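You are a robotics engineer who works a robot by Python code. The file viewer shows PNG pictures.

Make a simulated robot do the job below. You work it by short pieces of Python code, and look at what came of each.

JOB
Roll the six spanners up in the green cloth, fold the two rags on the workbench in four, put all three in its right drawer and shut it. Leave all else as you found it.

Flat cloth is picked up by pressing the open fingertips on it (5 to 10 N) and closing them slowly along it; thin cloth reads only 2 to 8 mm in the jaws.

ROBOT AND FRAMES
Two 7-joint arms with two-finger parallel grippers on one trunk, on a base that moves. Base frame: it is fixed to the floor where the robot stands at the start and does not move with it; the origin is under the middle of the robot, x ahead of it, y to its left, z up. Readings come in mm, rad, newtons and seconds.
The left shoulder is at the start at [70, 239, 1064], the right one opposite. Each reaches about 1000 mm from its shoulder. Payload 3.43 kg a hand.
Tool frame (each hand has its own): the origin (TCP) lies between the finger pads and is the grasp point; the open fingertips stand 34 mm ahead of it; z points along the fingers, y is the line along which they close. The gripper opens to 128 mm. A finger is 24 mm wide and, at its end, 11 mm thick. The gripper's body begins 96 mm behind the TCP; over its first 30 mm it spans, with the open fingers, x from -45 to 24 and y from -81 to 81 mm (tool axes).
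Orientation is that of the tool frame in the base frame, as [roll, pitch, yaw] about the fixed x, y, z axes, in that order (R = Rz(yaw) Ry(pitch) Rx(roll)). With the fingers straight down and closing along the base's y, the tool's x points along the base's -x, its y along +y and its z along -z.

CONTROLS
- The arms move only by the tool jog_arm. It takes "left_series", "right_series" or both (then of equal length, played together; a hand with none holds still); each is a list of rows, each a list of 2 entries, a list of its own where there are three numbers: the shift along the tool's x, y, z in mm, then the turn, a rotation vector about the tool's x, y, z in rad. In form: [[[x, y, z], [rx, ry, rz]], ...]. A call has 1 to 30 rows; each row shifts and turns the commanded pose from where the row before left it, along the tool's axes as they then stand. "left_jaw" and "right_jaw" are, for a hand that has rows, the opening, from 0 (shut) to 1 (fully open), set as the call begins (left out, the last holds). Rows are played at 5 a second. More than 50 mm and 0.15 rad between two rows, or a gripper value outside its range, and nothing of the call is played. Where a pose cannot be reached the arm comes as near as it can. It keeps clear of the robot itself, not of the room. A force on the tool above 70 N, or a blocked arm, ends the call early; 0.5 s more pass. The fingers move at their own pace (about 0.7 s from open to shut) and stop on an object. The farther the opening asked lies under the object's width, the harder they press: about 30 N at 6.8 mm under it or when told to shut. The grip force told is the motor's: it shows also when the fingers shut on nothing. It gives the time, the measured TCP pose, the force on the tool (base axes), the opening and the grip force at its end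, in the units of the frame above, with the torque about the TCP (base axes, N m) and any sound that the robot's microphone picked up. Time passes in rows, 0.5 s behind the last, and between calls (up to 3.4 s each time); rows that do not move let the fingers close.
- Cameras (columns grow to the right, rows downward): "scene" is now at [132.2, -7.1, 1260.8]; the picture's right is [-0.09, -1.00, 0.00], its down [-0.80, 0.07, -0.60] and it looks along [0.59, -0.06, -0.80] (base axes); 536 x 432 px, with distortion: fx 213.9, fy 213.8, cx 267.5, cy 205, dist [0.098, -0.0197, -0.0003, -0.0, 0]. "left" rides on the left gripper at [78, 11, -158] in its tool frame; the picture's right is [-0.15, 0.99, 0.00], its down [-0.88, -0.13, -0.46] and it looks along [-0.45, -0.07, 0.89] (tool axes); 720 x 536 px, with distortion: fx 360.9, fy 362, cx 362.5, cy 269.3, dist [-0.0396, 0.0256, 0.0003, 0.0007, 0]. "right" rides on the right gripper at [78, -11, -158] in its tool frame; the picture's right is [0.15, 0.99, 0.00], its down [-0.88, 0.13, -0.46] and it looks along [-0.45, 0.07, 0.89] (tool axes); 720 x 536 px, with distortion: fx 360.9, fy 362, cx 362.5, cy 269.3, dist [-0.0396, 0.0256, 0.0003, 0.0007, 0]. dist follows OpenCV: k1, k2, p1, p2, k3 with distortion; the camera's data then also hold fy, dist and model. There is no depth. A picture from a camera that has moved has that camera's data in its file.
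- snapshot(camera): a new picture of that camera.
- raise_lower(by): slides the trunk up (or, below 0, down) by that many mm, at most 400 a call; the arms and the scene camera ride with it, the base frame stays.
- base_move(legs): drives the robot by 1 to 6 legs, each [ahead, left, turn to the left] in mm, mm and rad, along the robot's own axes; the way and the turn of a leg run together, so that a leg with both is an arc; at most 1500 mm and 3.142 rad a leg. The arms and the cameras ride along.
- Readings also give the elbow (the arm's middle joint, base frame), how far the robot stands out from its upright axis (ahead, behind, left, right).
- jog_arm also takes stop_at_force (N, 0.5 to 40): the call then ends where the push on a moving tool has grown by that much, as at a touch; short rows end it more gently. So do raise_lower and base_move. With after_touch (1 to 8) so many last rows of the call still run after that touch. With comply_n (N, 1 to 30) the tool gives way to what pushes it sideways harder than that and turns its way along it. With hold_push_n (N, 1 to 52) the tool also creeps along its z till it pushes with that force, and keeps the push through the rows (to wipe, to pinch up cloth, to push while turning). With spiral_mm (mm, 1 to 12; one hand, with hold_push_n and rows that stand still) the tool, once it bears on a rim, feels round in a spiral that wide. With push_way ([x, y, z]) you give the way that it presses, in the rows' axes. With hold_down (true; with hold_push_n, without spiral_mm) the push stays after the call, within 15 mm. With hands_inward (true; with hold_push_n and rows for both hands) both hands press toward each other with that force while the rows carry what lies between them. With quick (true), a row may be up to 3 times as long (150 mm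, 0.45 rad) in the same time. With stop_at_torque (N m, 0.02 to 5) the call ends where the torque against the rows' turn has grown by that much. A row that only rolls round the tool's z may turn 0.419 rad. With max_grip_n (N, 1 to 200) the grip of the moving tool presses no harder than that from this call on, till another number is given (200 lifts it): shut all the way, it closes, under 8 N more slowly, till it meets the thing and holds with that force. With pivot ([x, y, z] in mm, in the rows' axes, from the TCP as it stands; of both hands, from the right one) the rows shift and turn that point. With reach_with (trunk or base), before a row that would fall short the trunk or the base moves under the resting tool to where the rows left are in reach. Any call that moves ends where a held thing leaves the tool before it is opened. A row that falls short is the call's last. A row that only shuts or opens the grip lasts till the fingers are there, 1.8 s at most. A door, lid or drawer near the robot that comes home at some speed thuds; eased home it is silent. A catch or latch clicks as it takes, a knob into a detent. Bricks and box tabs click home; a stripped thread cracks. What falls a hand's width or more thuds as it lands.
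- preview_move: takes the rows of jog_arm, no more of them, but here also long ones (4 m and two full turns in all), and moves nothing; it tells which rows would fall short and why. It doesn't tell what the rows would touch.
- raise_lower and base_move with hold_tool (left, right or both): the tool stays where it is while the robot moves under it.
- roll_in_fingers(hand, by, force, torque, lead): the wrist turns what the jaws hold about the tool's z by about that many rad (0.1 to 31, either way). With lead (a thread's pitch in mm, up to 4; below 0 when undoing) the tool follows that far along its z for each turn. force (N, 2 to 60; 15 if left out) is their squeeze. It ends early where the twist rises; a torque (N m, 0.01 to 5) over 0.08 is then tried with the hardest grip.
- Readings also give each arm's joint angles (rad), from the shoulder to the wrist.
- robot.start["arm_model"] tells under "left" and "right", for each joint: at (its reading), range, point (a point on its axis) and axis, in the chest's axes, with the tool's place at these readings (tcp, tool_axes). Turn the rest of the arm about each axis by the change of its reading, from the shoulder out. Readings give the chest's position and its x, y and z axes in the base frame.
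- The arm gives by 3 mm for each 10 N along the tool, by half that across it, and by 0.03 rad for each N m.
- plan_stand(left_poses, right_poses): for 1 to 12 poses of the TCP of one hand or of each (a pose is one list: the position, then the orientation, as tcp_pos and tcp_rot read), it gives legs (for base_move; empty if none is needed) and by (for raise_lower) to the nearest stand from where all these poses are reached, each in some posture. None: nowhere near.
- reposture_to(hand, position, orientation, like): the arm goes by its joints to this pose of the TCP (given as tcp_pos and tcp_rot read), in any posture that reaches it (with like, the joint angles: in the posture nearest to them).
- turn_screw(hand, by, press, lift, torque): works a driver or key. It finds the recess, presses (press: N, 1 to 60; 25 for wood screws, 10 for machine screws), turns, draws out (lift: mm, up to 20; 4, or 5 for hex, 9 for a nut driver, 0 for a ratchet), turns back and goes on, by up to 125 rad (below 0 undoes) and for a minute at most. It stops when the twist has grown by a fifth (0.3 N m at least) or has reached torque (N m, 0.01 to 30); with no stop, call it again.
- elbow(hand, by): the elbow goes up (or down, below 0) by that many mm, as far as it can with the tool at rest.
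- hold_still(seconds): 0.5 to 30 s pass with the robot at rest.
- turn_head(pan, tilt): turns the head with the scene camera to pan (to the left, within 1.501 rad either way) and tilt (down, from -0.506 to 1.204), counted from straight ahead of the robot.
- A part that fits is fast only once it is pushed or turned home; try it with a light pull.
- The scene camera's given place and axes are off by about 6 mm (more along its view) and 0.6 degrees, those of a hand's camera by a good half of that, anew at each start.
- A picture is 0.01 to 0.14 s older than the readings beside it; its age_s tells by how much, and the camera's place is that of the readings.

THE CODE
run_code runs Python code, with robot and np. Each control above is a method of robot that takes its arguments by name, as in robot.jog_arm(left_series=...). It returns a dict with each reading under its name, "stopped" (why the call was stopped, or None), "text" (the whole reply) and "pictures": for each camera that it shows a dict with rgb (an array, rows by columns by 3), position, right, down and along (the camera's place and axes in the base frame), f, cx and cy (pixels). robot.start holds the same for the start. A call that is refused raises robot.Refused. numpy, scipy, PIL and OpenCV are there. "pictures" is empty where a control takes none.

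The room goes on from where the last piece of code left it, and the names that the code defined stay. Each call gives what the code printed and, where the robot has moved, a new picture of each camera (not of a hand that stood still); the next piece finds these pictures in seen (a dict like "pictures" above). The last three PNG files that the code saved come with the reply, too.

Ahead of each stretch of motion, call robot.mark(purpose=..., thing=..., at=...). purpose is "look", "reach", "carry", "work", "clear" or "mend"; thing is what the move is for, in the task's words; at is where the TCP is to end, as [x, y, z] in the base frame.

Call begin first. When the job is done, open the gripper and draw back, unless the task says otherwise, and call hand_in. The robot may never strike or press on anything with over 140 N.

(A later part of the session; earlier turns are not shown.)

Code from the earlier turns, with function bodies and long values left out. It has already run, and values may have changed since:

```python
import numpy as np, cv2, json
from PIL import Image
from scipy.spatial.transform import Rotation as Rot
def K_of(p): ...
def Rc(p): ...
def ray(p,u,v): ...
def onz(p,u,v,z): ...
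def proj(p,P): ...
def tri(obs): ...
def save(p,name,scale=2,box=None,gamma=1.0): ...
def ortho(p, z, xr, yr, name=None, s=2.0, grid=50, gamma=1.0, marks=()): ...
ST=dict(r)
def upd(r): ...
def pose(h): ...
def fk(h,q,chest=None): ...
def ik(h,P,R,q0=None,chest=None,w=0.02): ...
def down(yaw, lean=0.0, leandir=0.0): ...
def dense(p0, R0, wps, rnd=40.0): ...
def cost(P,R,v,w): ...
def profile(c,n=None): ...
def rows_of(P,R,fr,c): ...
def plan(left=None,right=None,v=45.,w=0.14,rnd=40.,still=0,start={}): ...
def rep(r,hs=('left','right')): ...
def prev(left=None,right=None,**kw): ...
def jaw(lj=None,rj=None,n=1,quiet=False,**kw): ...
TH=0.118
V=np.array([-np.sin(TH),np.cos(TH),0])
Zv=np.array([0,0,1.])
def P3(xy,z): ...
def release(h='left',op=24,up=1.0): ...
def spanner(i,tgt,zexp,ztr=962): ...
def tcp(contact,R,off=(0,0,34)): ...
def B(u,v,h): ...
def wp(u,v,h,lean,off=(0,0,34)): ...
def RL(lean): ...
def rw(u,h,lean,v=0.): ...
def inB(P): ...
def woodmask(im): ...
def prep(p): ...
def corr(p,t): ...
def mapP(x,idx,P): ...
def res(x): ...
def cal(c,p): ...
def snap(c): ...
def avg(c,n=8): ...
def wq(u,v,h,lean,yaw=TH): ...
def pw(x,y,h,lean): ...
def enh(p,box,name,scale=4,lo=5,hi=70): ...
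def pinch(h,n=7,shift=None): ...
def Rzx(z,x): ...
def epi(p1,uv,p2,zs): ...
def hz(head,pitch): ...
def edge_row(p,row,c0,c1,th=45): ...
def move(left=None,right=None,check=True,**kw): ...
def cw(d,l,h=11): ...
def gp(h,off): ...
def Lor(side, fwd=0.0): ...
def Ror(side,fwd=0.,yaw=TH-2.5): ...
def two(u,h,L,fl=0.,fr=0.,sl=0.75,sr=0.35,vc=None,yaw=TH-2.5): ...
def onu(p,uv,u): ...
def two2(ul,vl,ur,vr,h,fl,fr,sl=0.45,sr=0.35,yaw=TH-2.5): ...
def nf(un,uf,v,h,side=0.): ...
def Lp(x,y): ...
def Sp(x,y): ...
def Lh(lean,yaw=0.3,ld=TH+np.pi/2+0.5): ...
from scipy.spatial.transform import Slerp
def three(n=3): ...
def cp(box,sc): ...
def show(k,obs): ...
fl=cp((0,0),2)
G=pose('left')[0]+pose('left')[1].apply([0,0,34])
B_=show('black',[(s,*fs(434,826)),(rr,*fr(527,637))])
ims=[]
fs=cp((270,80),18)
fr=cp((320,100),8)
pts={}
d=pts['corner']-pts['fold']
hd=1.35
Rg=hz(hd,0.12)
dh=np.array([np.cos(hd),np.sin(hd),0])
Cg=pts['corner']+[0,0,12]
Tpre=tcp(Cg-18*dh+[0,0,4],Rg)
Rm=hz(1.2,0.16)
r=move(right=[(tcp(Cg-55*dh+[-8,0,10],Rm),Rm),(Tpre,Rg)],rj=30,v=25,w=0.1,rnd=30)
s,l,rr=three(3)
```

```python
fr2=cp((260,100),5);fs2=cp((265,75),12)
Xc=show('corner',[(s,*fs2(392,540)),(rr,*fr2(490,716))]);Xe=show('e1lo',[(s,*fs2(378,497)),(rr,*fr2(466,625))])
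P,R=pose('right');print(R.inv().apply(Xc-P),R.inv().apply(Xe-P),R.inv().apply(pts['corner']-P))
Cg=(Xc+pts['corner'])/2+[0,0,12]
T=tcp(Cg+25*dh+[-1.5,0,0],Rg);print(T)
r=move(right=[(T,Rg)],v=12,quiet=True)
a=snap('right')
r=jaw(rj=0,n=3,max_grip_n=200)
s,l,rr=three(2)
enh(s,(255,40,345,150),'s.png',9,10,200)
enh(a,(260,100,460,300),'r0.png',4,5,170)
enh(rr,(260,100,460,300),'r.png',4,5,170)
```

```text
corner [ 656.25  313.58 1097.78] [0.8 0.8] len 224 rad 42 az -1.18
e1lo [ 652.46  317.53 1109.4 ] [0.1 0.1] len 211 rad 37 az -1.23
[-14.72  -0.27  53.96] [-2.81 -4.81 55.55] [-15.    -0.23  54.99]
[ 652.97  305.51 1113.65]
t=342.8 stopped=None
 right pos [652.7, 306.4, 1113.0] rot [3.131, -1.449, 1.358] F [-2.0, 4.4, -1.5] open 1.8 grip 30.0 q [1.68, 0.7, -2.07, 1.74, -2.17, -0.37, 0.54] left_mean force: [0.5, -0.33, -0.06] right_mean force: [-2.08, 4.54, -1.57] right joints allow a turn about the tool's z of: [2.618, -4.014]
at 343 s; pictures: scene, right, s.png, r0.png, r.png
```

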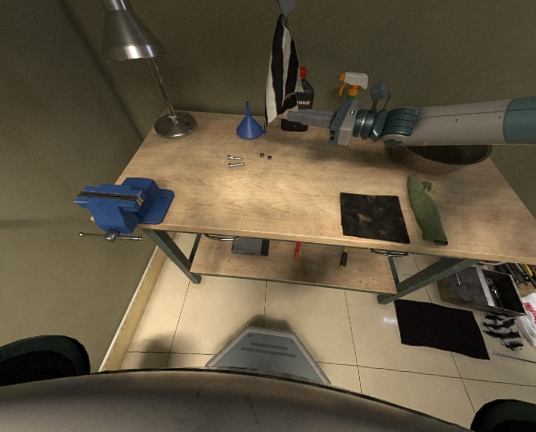

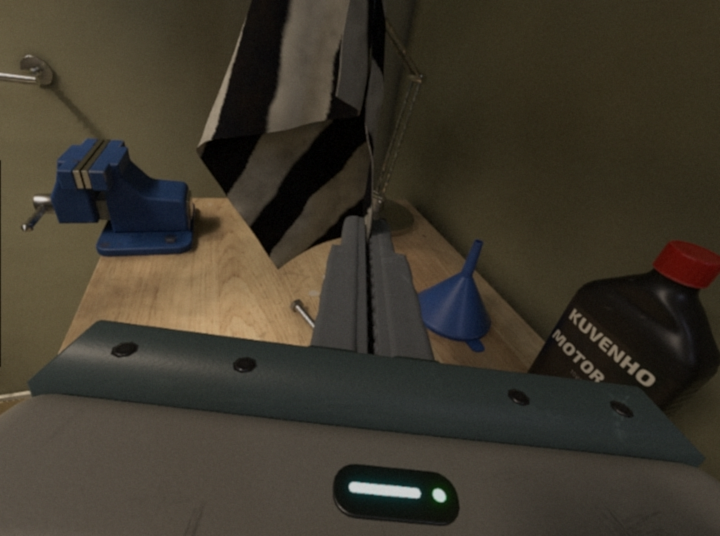

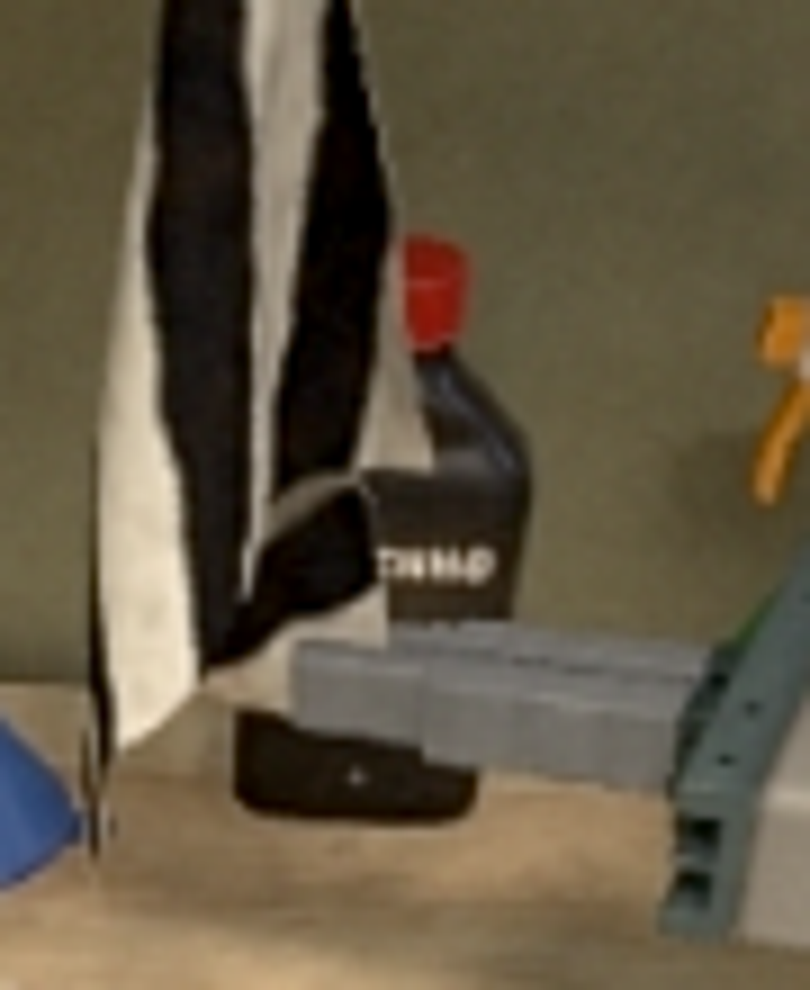

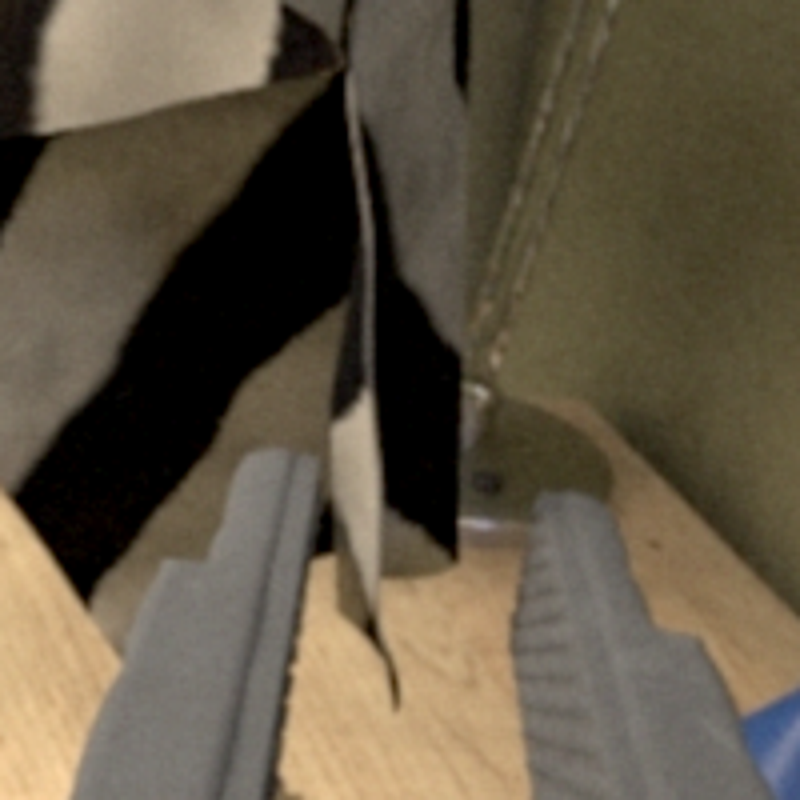

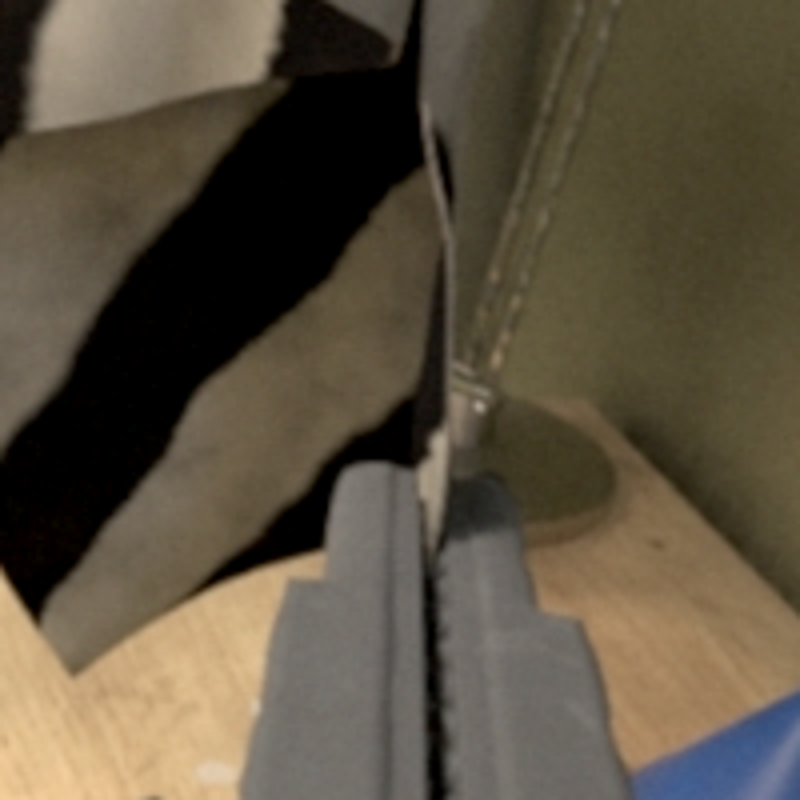

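```python
GL2=np.array([0,0,34.]);GR2=np.array([12,0,24.])
def Lo2(side=0.3,fwd=0.,yaw=TH-0.5): return Rot.from_rotvec(V*fwd)*down(yaw,side,TH+np.pi/2)
def Ro2(side=0.3,fwd=0.):
    return Rot.from_rotvec(V*fwd)*Rzx(V*np.sin(side)-Zv*np.cos(side),V*np.cos(side)+Zv*np.sin(side))
def pair(ul,vl,ur,vr,hl,hr=None,fl=0.,fr=0.,sl=0.3,sr=0.3,yaw=TH-0.5):
    hr=hl if hr is None else hr
    a=Lo2(sl,fl,yaw);b=Ro2(sr,fr)
    return (tcp(B(ul,vl,hl),a,GL2),a),(tcp(B(ur,vr,hr),b,GR2),b)
PL,RL=pose('left');PR,RR=pose('right')
gl=PL+RL.apply(GL2);gr=PR+RR.apply(GR2);print(gl,gr,np.linalg.norm(gl-gr))
m0=(gl+gr)/2;d0=(gl-gr)/np.linalg.norm(gl-gr)
VC2=110;m1=B(-60,VC2,200)
Rrf=Ro2(0.3);slr=Slerp([0,1],Rot.concatenate([RR,Rrf]))
ax=np.cross(d0,V);ang=np.arccos(d0@V);ax/=np.linalg.norm(ax)
Lw=[];Rw_=[]
for t in np.linspace(0.125,1,8):
    d=Rot.from_rotvec(ax*ang*t).apply(d0);m=m0+(m1-m0)*t+[0,0,25*np.sin(np.pi*t)]
    Ld=197-14*min(1,t*3)
    a=down(1.9+(TH-0.5-1.9)*t,0.55-0.25*t,TH+np.pi/2+0.1*(1-t));b=slr(t)
    Lw.append((tcp(m+d*Ld/2,a,GL2),a));Rw_.append((tcp(m-d*Ld/2,b,GR2),b))
ql=qr=None
for (p1,a),(p2,b) in zip(Lw,Rw_):
    ql,e1,_=ik('left',p1,a,ql);qr,e2,_=ik('right',p2,b,qr);print(p1.round(),p2.round(),ql,qr,round(e1),round(e2))
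prev(Lw,Rw_,rnd=10)
# both hands must keep in step: check the gap along the rows
def gaps(a,gL,gR):
    pl,rl=pose('left');pr,rr_=pose('right');o=[]
    for x,y in zip(a['left_series'],a['right_series']):
        pl=pl+rl.apply(x[0]);rl=rl*Rot.from_rotvec(x[1]);pr=pr+rr_.apply(y[0]);rr_=rr_*Rot.from_rotvec(y[1])
        o.append(np.linalg.norm(pl+rl.apply(gL)-pr-rr_.apply(gR)))
    return np.round(o)
print(gaps(plan(Lw,Rw_,v=25,w=0.11,rnd=10),GL2,GR2))
```

```text
[ 640.36  352.64 1317.49] [ 658.29  331.05 1122.  ] 197.50114410508118
[ 614.  385. 1333.] [ 634.  287. 1115.] [ 1.97  0.48 -1.48  1.36  2.13 -1.45  2.47] [ 1.86  0.68 -2.26  1.79 -2.25 -0.36  0.68] 0 0
[ 593.  397. 1315.] [ 615.  271. 1119.] [ 1.94  0.53 -1.46  1.46  2.09 -1.46  2.24] [ 2.04  0.63 -2.44  1.85 -2.31 -0.37  0.79] 0 0
[ 571.  409. 1293.] [ 596.  257. 1121.] [ 1.9   0.58 -1.43  1.57  2.05 -1.47  2.01] [ 2.15  0.6  -2.52  1.89 -2.59 -0.34  1.08] 0 0
[ 550.  419. 1267.] [ 576.  244. 1121.] [ 1.86  0.63 -1.41  1.67  2.01 -1.48  1.77] [ 2.19  0.61 -2.52  1.96 -2.81 -0.28  1.29] 0 6
[ 529.  427. 1235.] [ 557.  234. 1119.] [ 1.81  0.67 -1.4   1.78  1.97 -1.47  1.54] [ 2.21  0.63 -2.52  2.05 -2.81 -0.18  1.25] 0 18
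[ 509.  432. 1198.] [ 536.  227. 1114.] [ 1.75  0.7  -1.39  1.88  1.91 -1.46  1.3 ] [ 2.22  0.62 -2.52  2.15 -2.81 -0.03  1.22] 0 29
[ 489.  434. 1157.] [ 515.  224. 1108.] [ 1.69  0.73 -1.4   1.98  1.84 -1.44  1.07] [ 1.99  0.7  -1.97  2.03 -1.2   0.91 -0.37] 0 0
[ 469.  434. 1113.] [ 494.  224. 1100.] [ 1.63  0.75 -1.43  2.07  1.76 -1.42  0.84] [ 2.03  0.62 -2.    2.05 -1.21  0.99 -0.31] 0 0
right hand would fall short: row 5, 6, 7, 8 (row 5: joint 3, 5 at its end (1 is at the shoulder); short by 29.0 mm and 0.192 rad; another posture of the arm reaches the last pose; with reach_with the robot looks for a place from which the rows are in reach)
[196. 194. 192. 190. 188. 186. 185. 183. 183. 182. 182. 182. 182. 182. 182. 182. 182. 182. 182. 182. 182. 183. 183.]
at 343 s; pictures: scene
```

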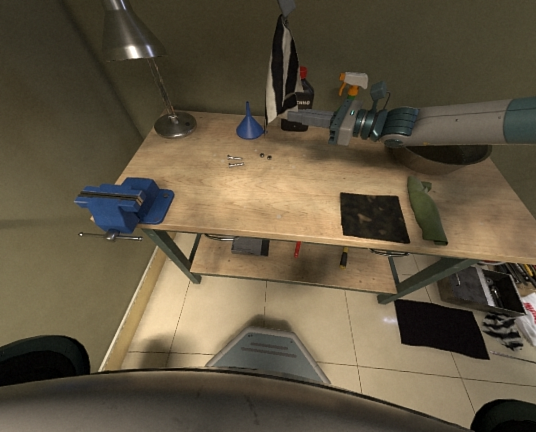

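```python
def spread_path(h1,p1,t1=0.25,m1=B(-60,110,200),N=8):
    slr=Slerp([0,t1,1],Rot.concatenate([RR,hz(h1,p1),Rrf]))
    Lw=[];Rw_=[]
    for t in np.linspace(1/N,1,N):
        d=Rot.from_rotvec(ax*ang*t).apply(d0);m=m0+(m1-m0)*t+[0,0,25*np.sin(np.pi*t)]
        Ld=197-14*min(1,t*3)
        a=down(1.9+(TH-0.5-1.9)*t,0.55-0.25*t,TH+np.pi/2+0.1*(1-t));b=slr(t)
        Lw.append((tcp(m+d*Ld/2,a,GL2),a));Rw_.append((tcp(m-d*Ld/2,b,GR2),b))
    return Lw,Rw_
for h1 in [1.25,1.15,1.05,0.95,0.85]:
    for p1,t1 in [(0.5,0.25),(0.7,0.375)]:
        Lw,Rw_=spread_path(h1,p1,t1)
        a=plan(Lw,Rw_,v=25,w=0.11,rnd=10)
        print(h1,p1,len(a['left_series']),robot.preview_move(**a)['text'][:160])
```

```text
1.25 0.5 23 right hand would fall short: row 12, 13, 14, 15, 16, 17, 18, 19, 20, 21, 22 (row 12: joint 3, 5 at its end (1 is at the shoulder); short by 5.0 mm and 0.035 rad
1.25 0.7 23 right hand would fall short: row 12, 13, 14, 15, 16, 17, 18, 19, 20, 21, 22 (row 12: joint 3, 5 at its end (1 is at the shoulder); short by 10.0 mm and 0.087 ra
1.15 0.5 23 every row is in reach
1.15 0.7 23 every row is in reach
1.05 0.5 23 every row is in reach
1.05 0.7 23 every row is in reach
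0.95 0.5 23 every row is in reach
0.95 0.7 23 every row is in reach
0.85 0.5 23 every row is in reach
0.85 0.7 23 every row is in reach
at 343 s; pictures: scene
```

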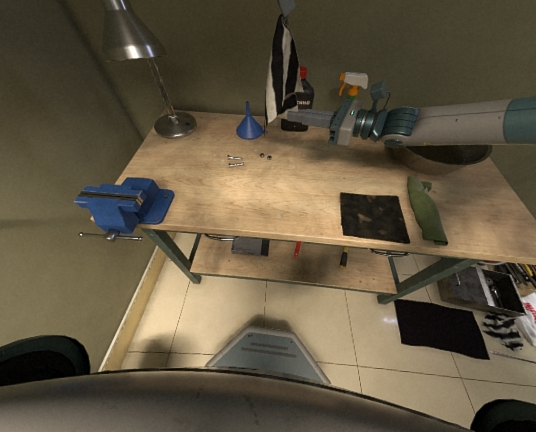

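```python
Lw,Rw_=spread_path(1.05,0.5,0.25)
a=plan(Lw,Rw_,v=22,w=0.1,rnd=10);print(len(a['left_series']),robot.preview_move(**a)['text'][:160],gaps(a,GL2,GR2))
robot.mark(purpose='work',thing='striped rag: spread it between both hands',at=Lw[-1][0].round().tolist())
r=upd(robot.jog_arm(**a));rep(r);print(r['left_elbow'],r['right_elbow'])
upd(robot.hold_still(seconds=1.5))
s,l,rr=three(2)
save(s,'s.png',6,(200,80,360,220),gamma=0.8)
```

```text
25 every row is in reach [196. 194. 192. 190. 188. 185. 183. 181. 180. 179. 178. 178. 179. 179. 179. 180. 180. 181. 181. 181. 182. 182. 182. 183. 183.]
t=349.3 stopped=None
 left pos [468.4, 434.0, 1113.2] rot [-2.876, 0.138, 2.777] F [0.2, -0.3, -0.1] open 2.2 grip 6.6 q [1.61, 0.74, -1.41, 2.08, 1.76, -1.43, 0.85]
 right pos [494.7, 223.8, 1100.3] rot [3.138, -0.297, 1.691] F [2.0, 1.2, 0.1] open 1.8 grip 30.3 q [1.89, 0.67, -1.8, 2.06, -1.3, 1.14, -0.24] left joints allow a turn about the tool's z of: [3.84, -2.269] right joints allow a turn about the tool's z of: [3.665, -2.793]
[315.0, 805.0, 1286.0] [430.0, -175.0, 1369.0]
at 351 s; pictures: scene, right, left, s.png
```

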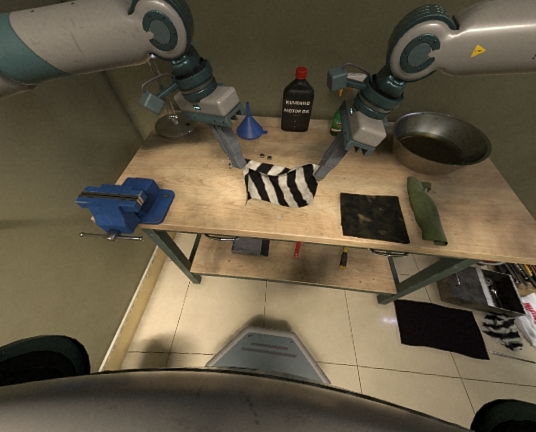

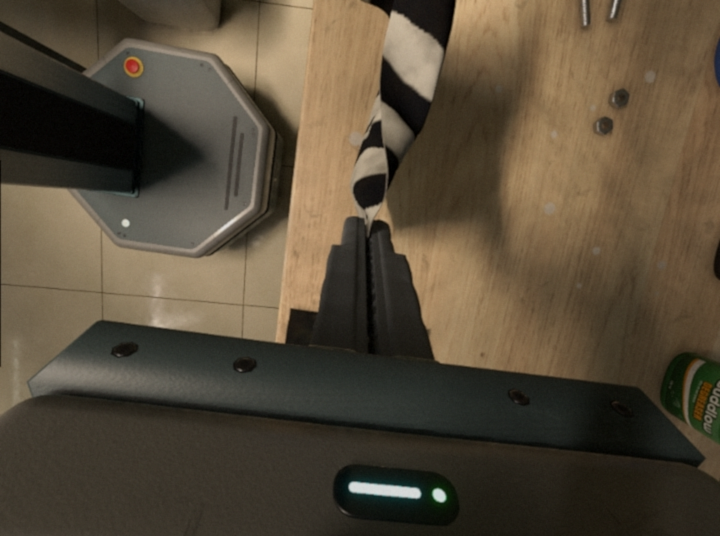

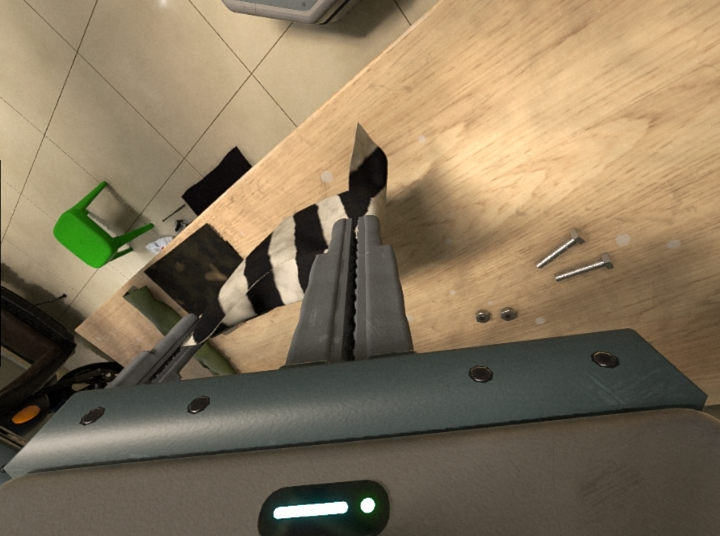

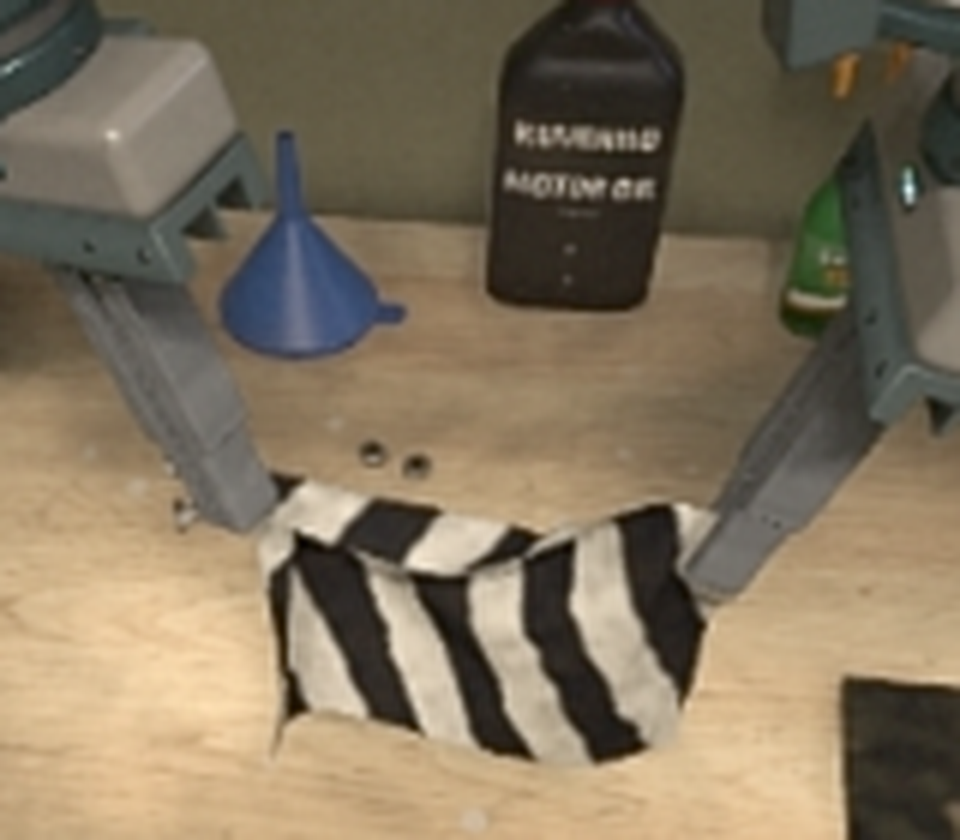

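```python
def pr(u,h,L,fl=0.,fr=0.,vc=110,**k): return pair(u,vc+L/2,u,vc-L/2,h,fl=fl,fr=fr,**k)
seq=[pr(-68,160,197)]
robot.mark(purpose='work',thing='striped rag: lay it out flat',at=seq[-1][0][0].round().tolist())
r=move([x[0] for x in seq],[x[1] for x in seq],v=14,w=0.08,still=3)
print(r['left_mean force'],r['right_mean force'])
s,l,rr=three(3)
save(s,'s.png',8,(230,140,340,230),gamma=0.8)
save(l,'l.png',3,(150,80,450,380),gamma=0.8)
save(rr,'r.png',3,(280,0,520,280),gamma=0.8)
```

```text
t=352.5 stopped=None
 left pos [460.6, 439.7, 1074.1] rot [-2.876, 0.138, 2.777] F [-0.2, -0.5, 0.0] open 2.2 grip 6.1 q [1.57, 0.77, -1.46, 2.12, 1.69, -1.38, 0.85]
 right pos [486.5, 216.0, 1060.1] rot [3.14, -0.305, 1.689] F [1.4, 1.1, 0.2] open 1.8 grip 30.1 q [1.83, 0.69, -1.85, 2.11, -1.39, 1.08, -0.22] left_mean force: [-0.04, -0.34, -0.04] right_mean force: [1.51, 1.0, 0.11] left joints allow a turn about the tool's z of: [3.84, -2.094] right joints allow a turn about the tool's z of: [3.665, -2.793]
[-0.04, -0.34, -0.04] [1.51, 1.0, 0.11]
at 353 s; pictures: scene, right, left, s.png, l.png, r.png
```

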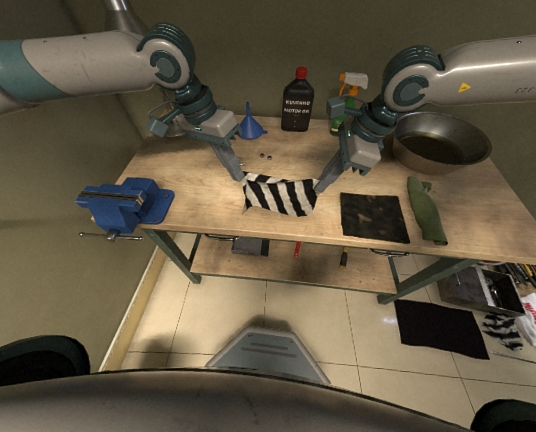

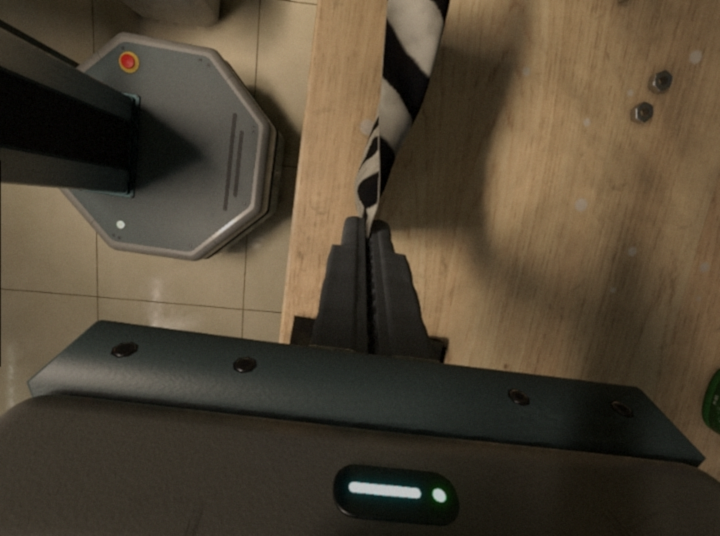

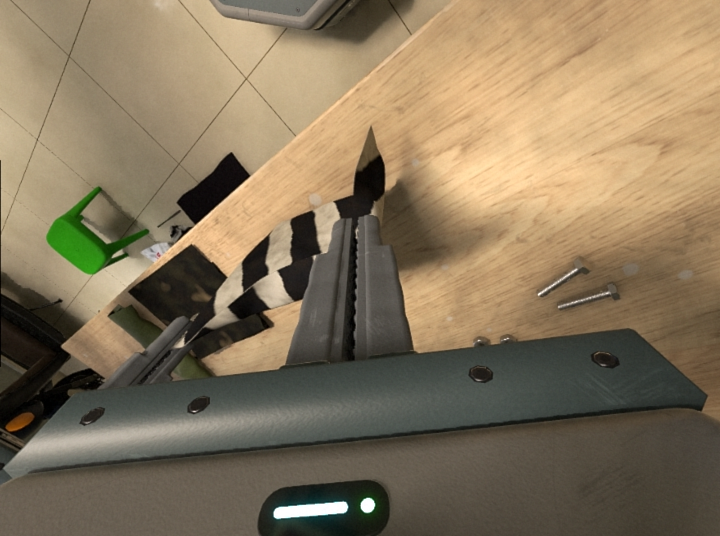

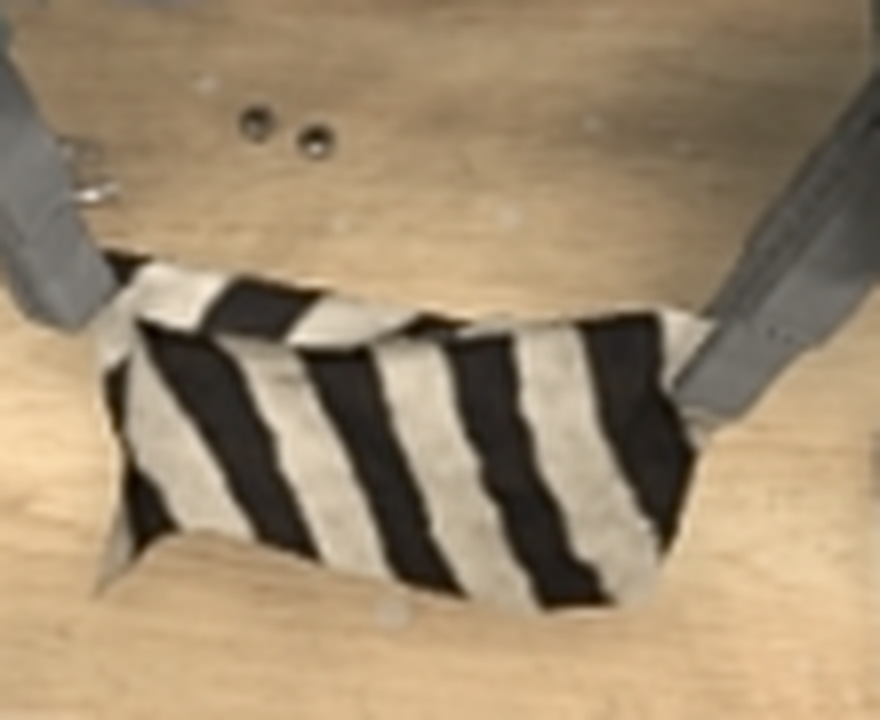

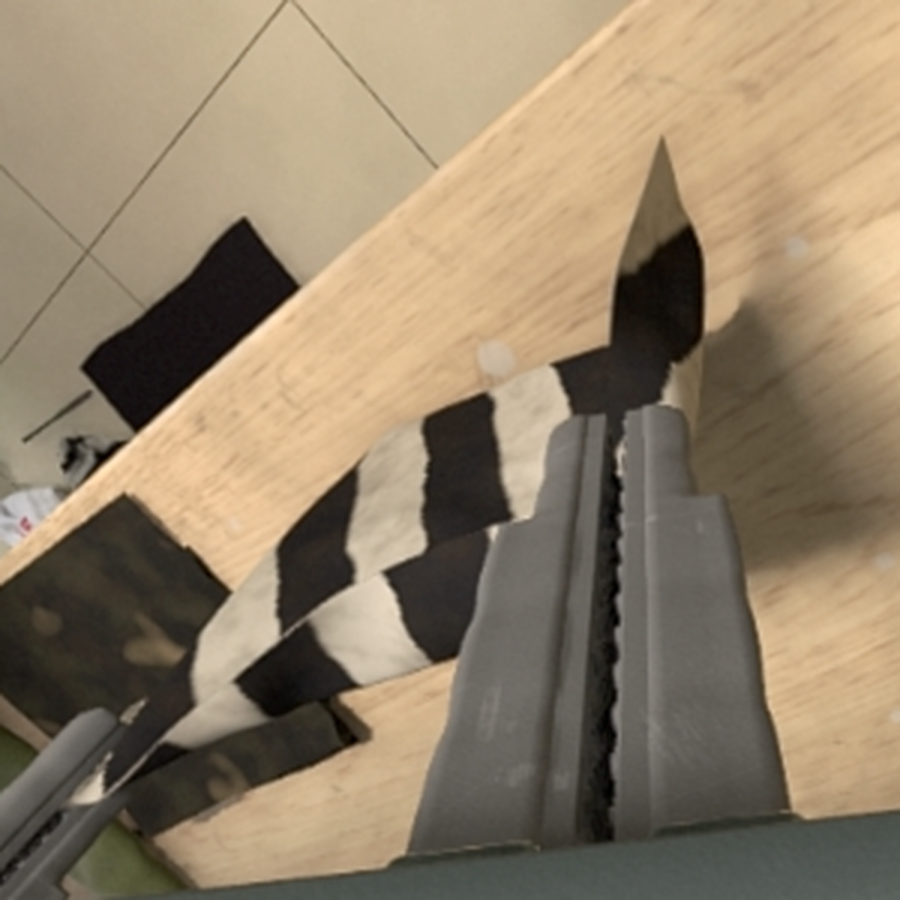

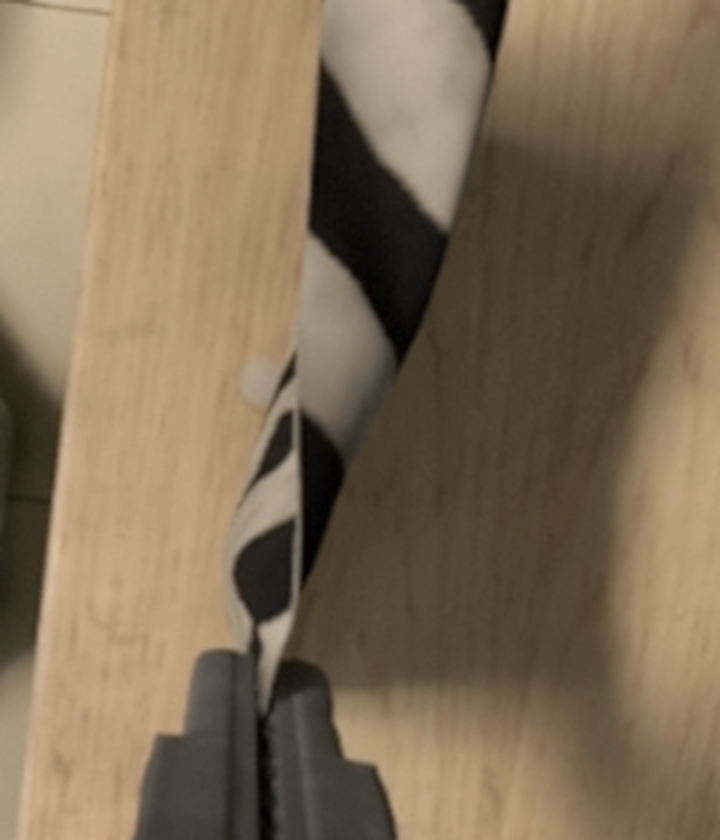

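```python
seq=[pr(-150,150,197),pr(-165,50,197,0.1,0.1),pr(-110,34,197,0.25,0.3),pr(45,34,197,0.35,0.45)]
Lw=[x[0] for x in seq];Rw_=[x[1] for x in seq]
a=plan(Lw,Rw_,v=20,w=0.1,rnd=30);print(len(a['left_series']),robot.preview_move(**a)['text'][:200],gaps(a,GL2,GR2))
ql=qr=None
for (p1,a_),(p2,b_) in zip(Lw,Rw_):
    ql,e1,_=ik('left',p1,a_,ql);qr,e2,_=ik('right',p2,b_,qr);print(p1.round(),p2.round(),ql,qr,round(e1),round(e2),fk('left',ql)[2][3].round(),fk('left',ql)[2][5].round())
```

```text
22 every row is in reach [197. 197. 197. 197. 197. 197. 197. 197. 197. 197. 197. 197. 197. 197. 197. 197. 197. 197. 197. 197. 197. 197.]
[ 379.  430. 1063.] [ 406.  206. 1050.] [ 1.55  0.82 -1.46  2.37  1.63 -1.35  1.05] [ 1.84  0.72 -1.86  2.35 -1.51  1.05  0.02] 0 0 [ 293.  827. 1262.] [ 371.  500. 1289.]
[367. 429. 963.] [393. 205. 950.] [ 1.37  0.82 -1.57  2.31  1.49 -1.26  1.  ] [ 1.64  0.69 -1.96  2.29 -1.65  0.97  0.  ] 0 0 [ 287.  825. 1201.] [ 382.  501. 1188.]
[427. 436. 946.] [451. 212. 934.] [ 1.34  0.75 -1.55  2.    1.69 -1.31  0.75] [ 1.55  0.64 -1.87  1.94 -1.3   1.09 -0.36] 0 0 [ 307.  805. 1188.] [ 474.  512. 1165.]
[584. 455. 946.] [608. 230. 932.] [ 1.36  0.5  -1.49  1.3   1.85 -1.52  0.33] [ 1.46  0.39 -1.74  1.16 -1.05  1.46 -0.82] 0 0 [ 373.  721. 1186.] [ 652.  533. 1157.]
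at 353 s; pictures: scene
```

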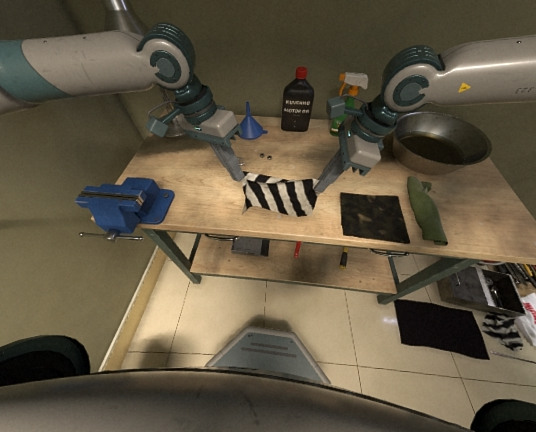

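```python
def lampgap(q):
    P,_,pts_=fk('left',q);best=1e9
    for a,b,r in[(pts_[1],pts_[3],75),(pts_[3],pts_[5],62),(pts_[5],P,50)]:
        for t in np.linspace(0,1,25):
            x=a+(b-a)*t;dr=max(0,np.hypot(x[0]-632,x[1]-713)-70);dz=max(0,1200-x[2],x[2]-1350)
            best=min(best,np.hypot(dr,dz)-r)
    return round(best)
print('now',lampgap(ST['left_joint angles']))
vc=90
seq=[pr(-150,150,197,vc=100,sl=0.25),pr(-165,50,197,0.0,0.1,vc=vc,sl=0.2),pr(-110,34,197,0.08,0.3,vc=vc,sl=0.18),pr(35,34,197,0.1,0.4,vc=vc,sl=0.18)]
Lw=[x[0] for x in seq];Rw_=[x[1] for x in seq]
ql=None
for p1,a_ in Lw:
    ql,e1,_=ik('left',p1,a_,ql);print(p1.round(),lampgap(ql),fk('left',ql)[2][3].round(),fk('left',ql)[2][5].round())
a=plan(Lw,Rw_,v=20,w=0.1,rnd=30);print(len(a['left_series']),robot.preview_move(**a)['text'][:200],gaps(a,GL2,GR2))
```

```text
now 120
[ 381.  419. 1064.] 165 [ 313.  809. 1269.] [ 374.  477. 1293.]
[367. 405. 964.] 164 [ 327.  788. 1206.] [ 361.  452. 1196.]
[424. 412. 948.] 131 [ 335.  777. 1201.] [ 438.  456. 1180.]
[569. 429. 948.] 57 [ 370.  731. 1203.] [ 587.  473. 1179.]
21 every row is in reach [197. 197. 197. 197. 197. 197. 197. 197. 197. 197. 197. 197. 197. 197. 197. 197. 197. 197. 197. 197. 197.]
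at 353 s; pictures: scene
```

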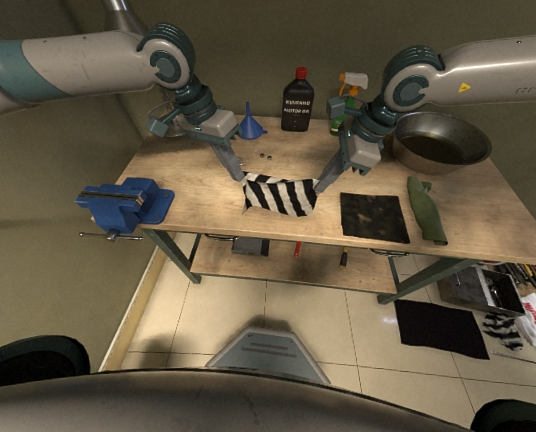

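```python
robot.mark(purpose='work',thing='striped rag: lay it out flat',at=Lw[-1][0].round().tolist())
r=upd(robot.jog_arm(**a));rep(r);print(r['left_elbow'],r['right_elbow'],lampgap(r['left_joint angles']))
s,l,rr=three(3)
save(s,'s.png',8,(235,150,345,240),gamma=0.8)
```

```text
t=357.4 stopped=None
 left pos [568.5, 428.6, 948.7] rot [-2.936, 0.007, 2.766] F [-1.2, -0.4, -0.3] open 2.2 grip 5.8 q [1.42, 0.54, -1.57, 1.63, 1.6, -1.38, 0.59]
 right pos [599.5, 208.5, 932.6] rot [-2.73, -0.274, 1.571] F [1.8, 0.8, 0.3] open 1.8 grip 29.8 q [1.53, 0.47, -1.86, 1.31, -1.02, 1.33, -0.81] left joints allow a turn about the tool's z of: [3.491, -2.443] right joints allow a turn about the tool's z of: [4.189, -2.269]
[367.0, 735.0, 1211.0] [476.0, -95.0, 1243.0] 59
at 357 s; pictures: scene, right, left, s.png
```

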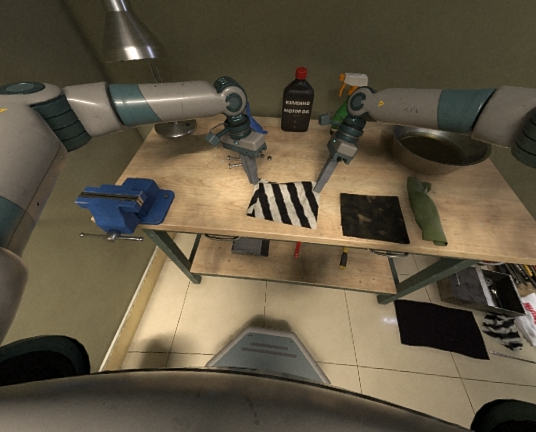

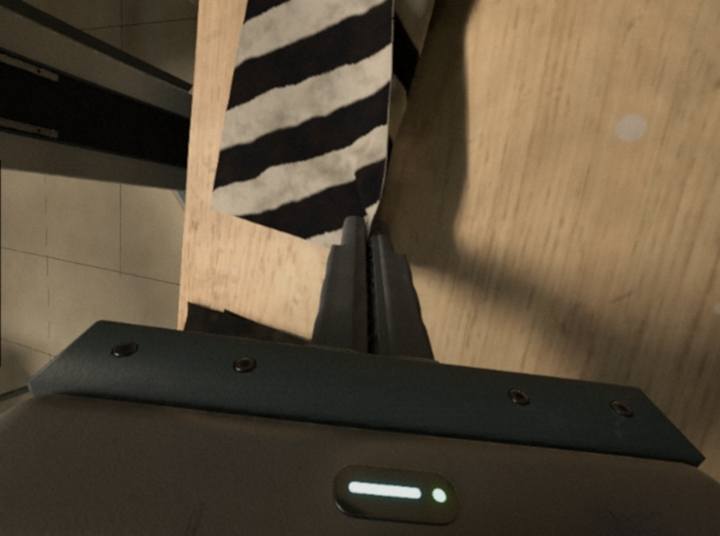

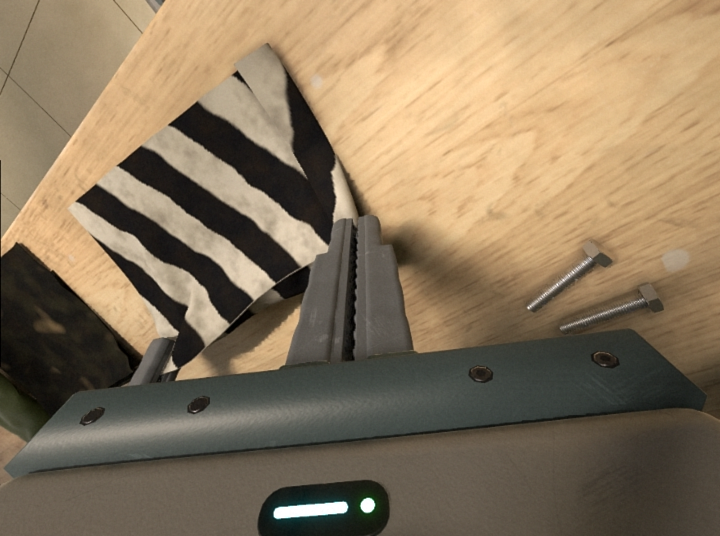

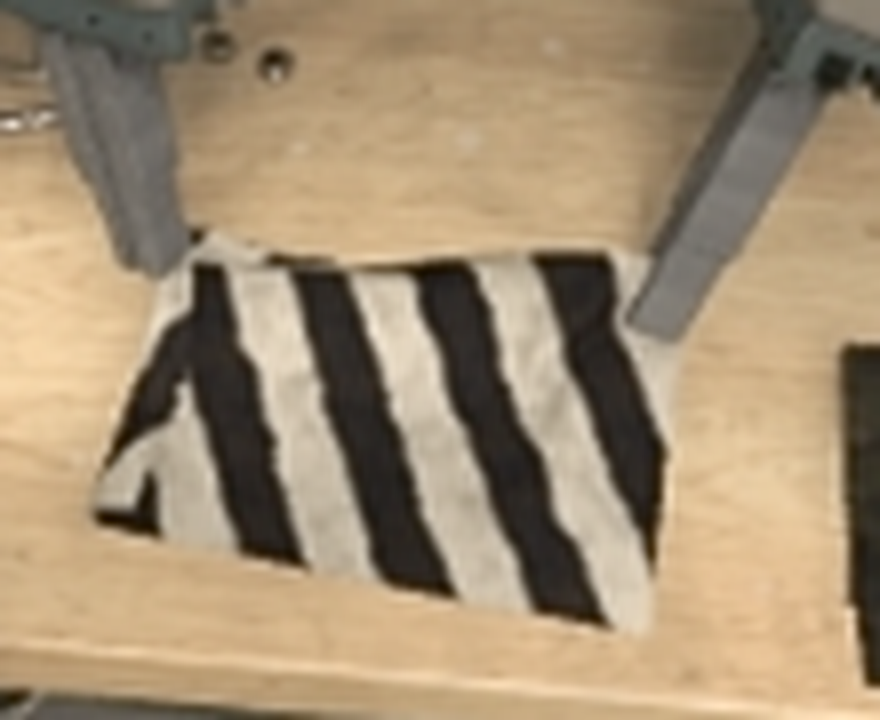

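```python
s,l,rr=three(8)
save(l,'l.png',4,(60,30,400,400),gamma=0.75)
save(rr,'r.png',4,(200,0,480,280),gamma=0.75)
for k,(p,uv) in dict(nr=(l,(70,209)),nr2=(rr,(211,208)),nl=(l,(267,43)),wc=(l,(235,65))).items():
    print(k,inB(onz(p,*uv,883)))
ortho(l,883,(420,640),(170,470),'o.png',4,20,0.8)
```

```text
nr [-101.97  -11.53    2.  ]
nr2 [-98.25 -18.51   2.  ]
nl [-79.17 201.7    2.  ]
wc [-83.51 178.29   2.  ]
at 357 s; pictures: l.png, r.png, o.png
```

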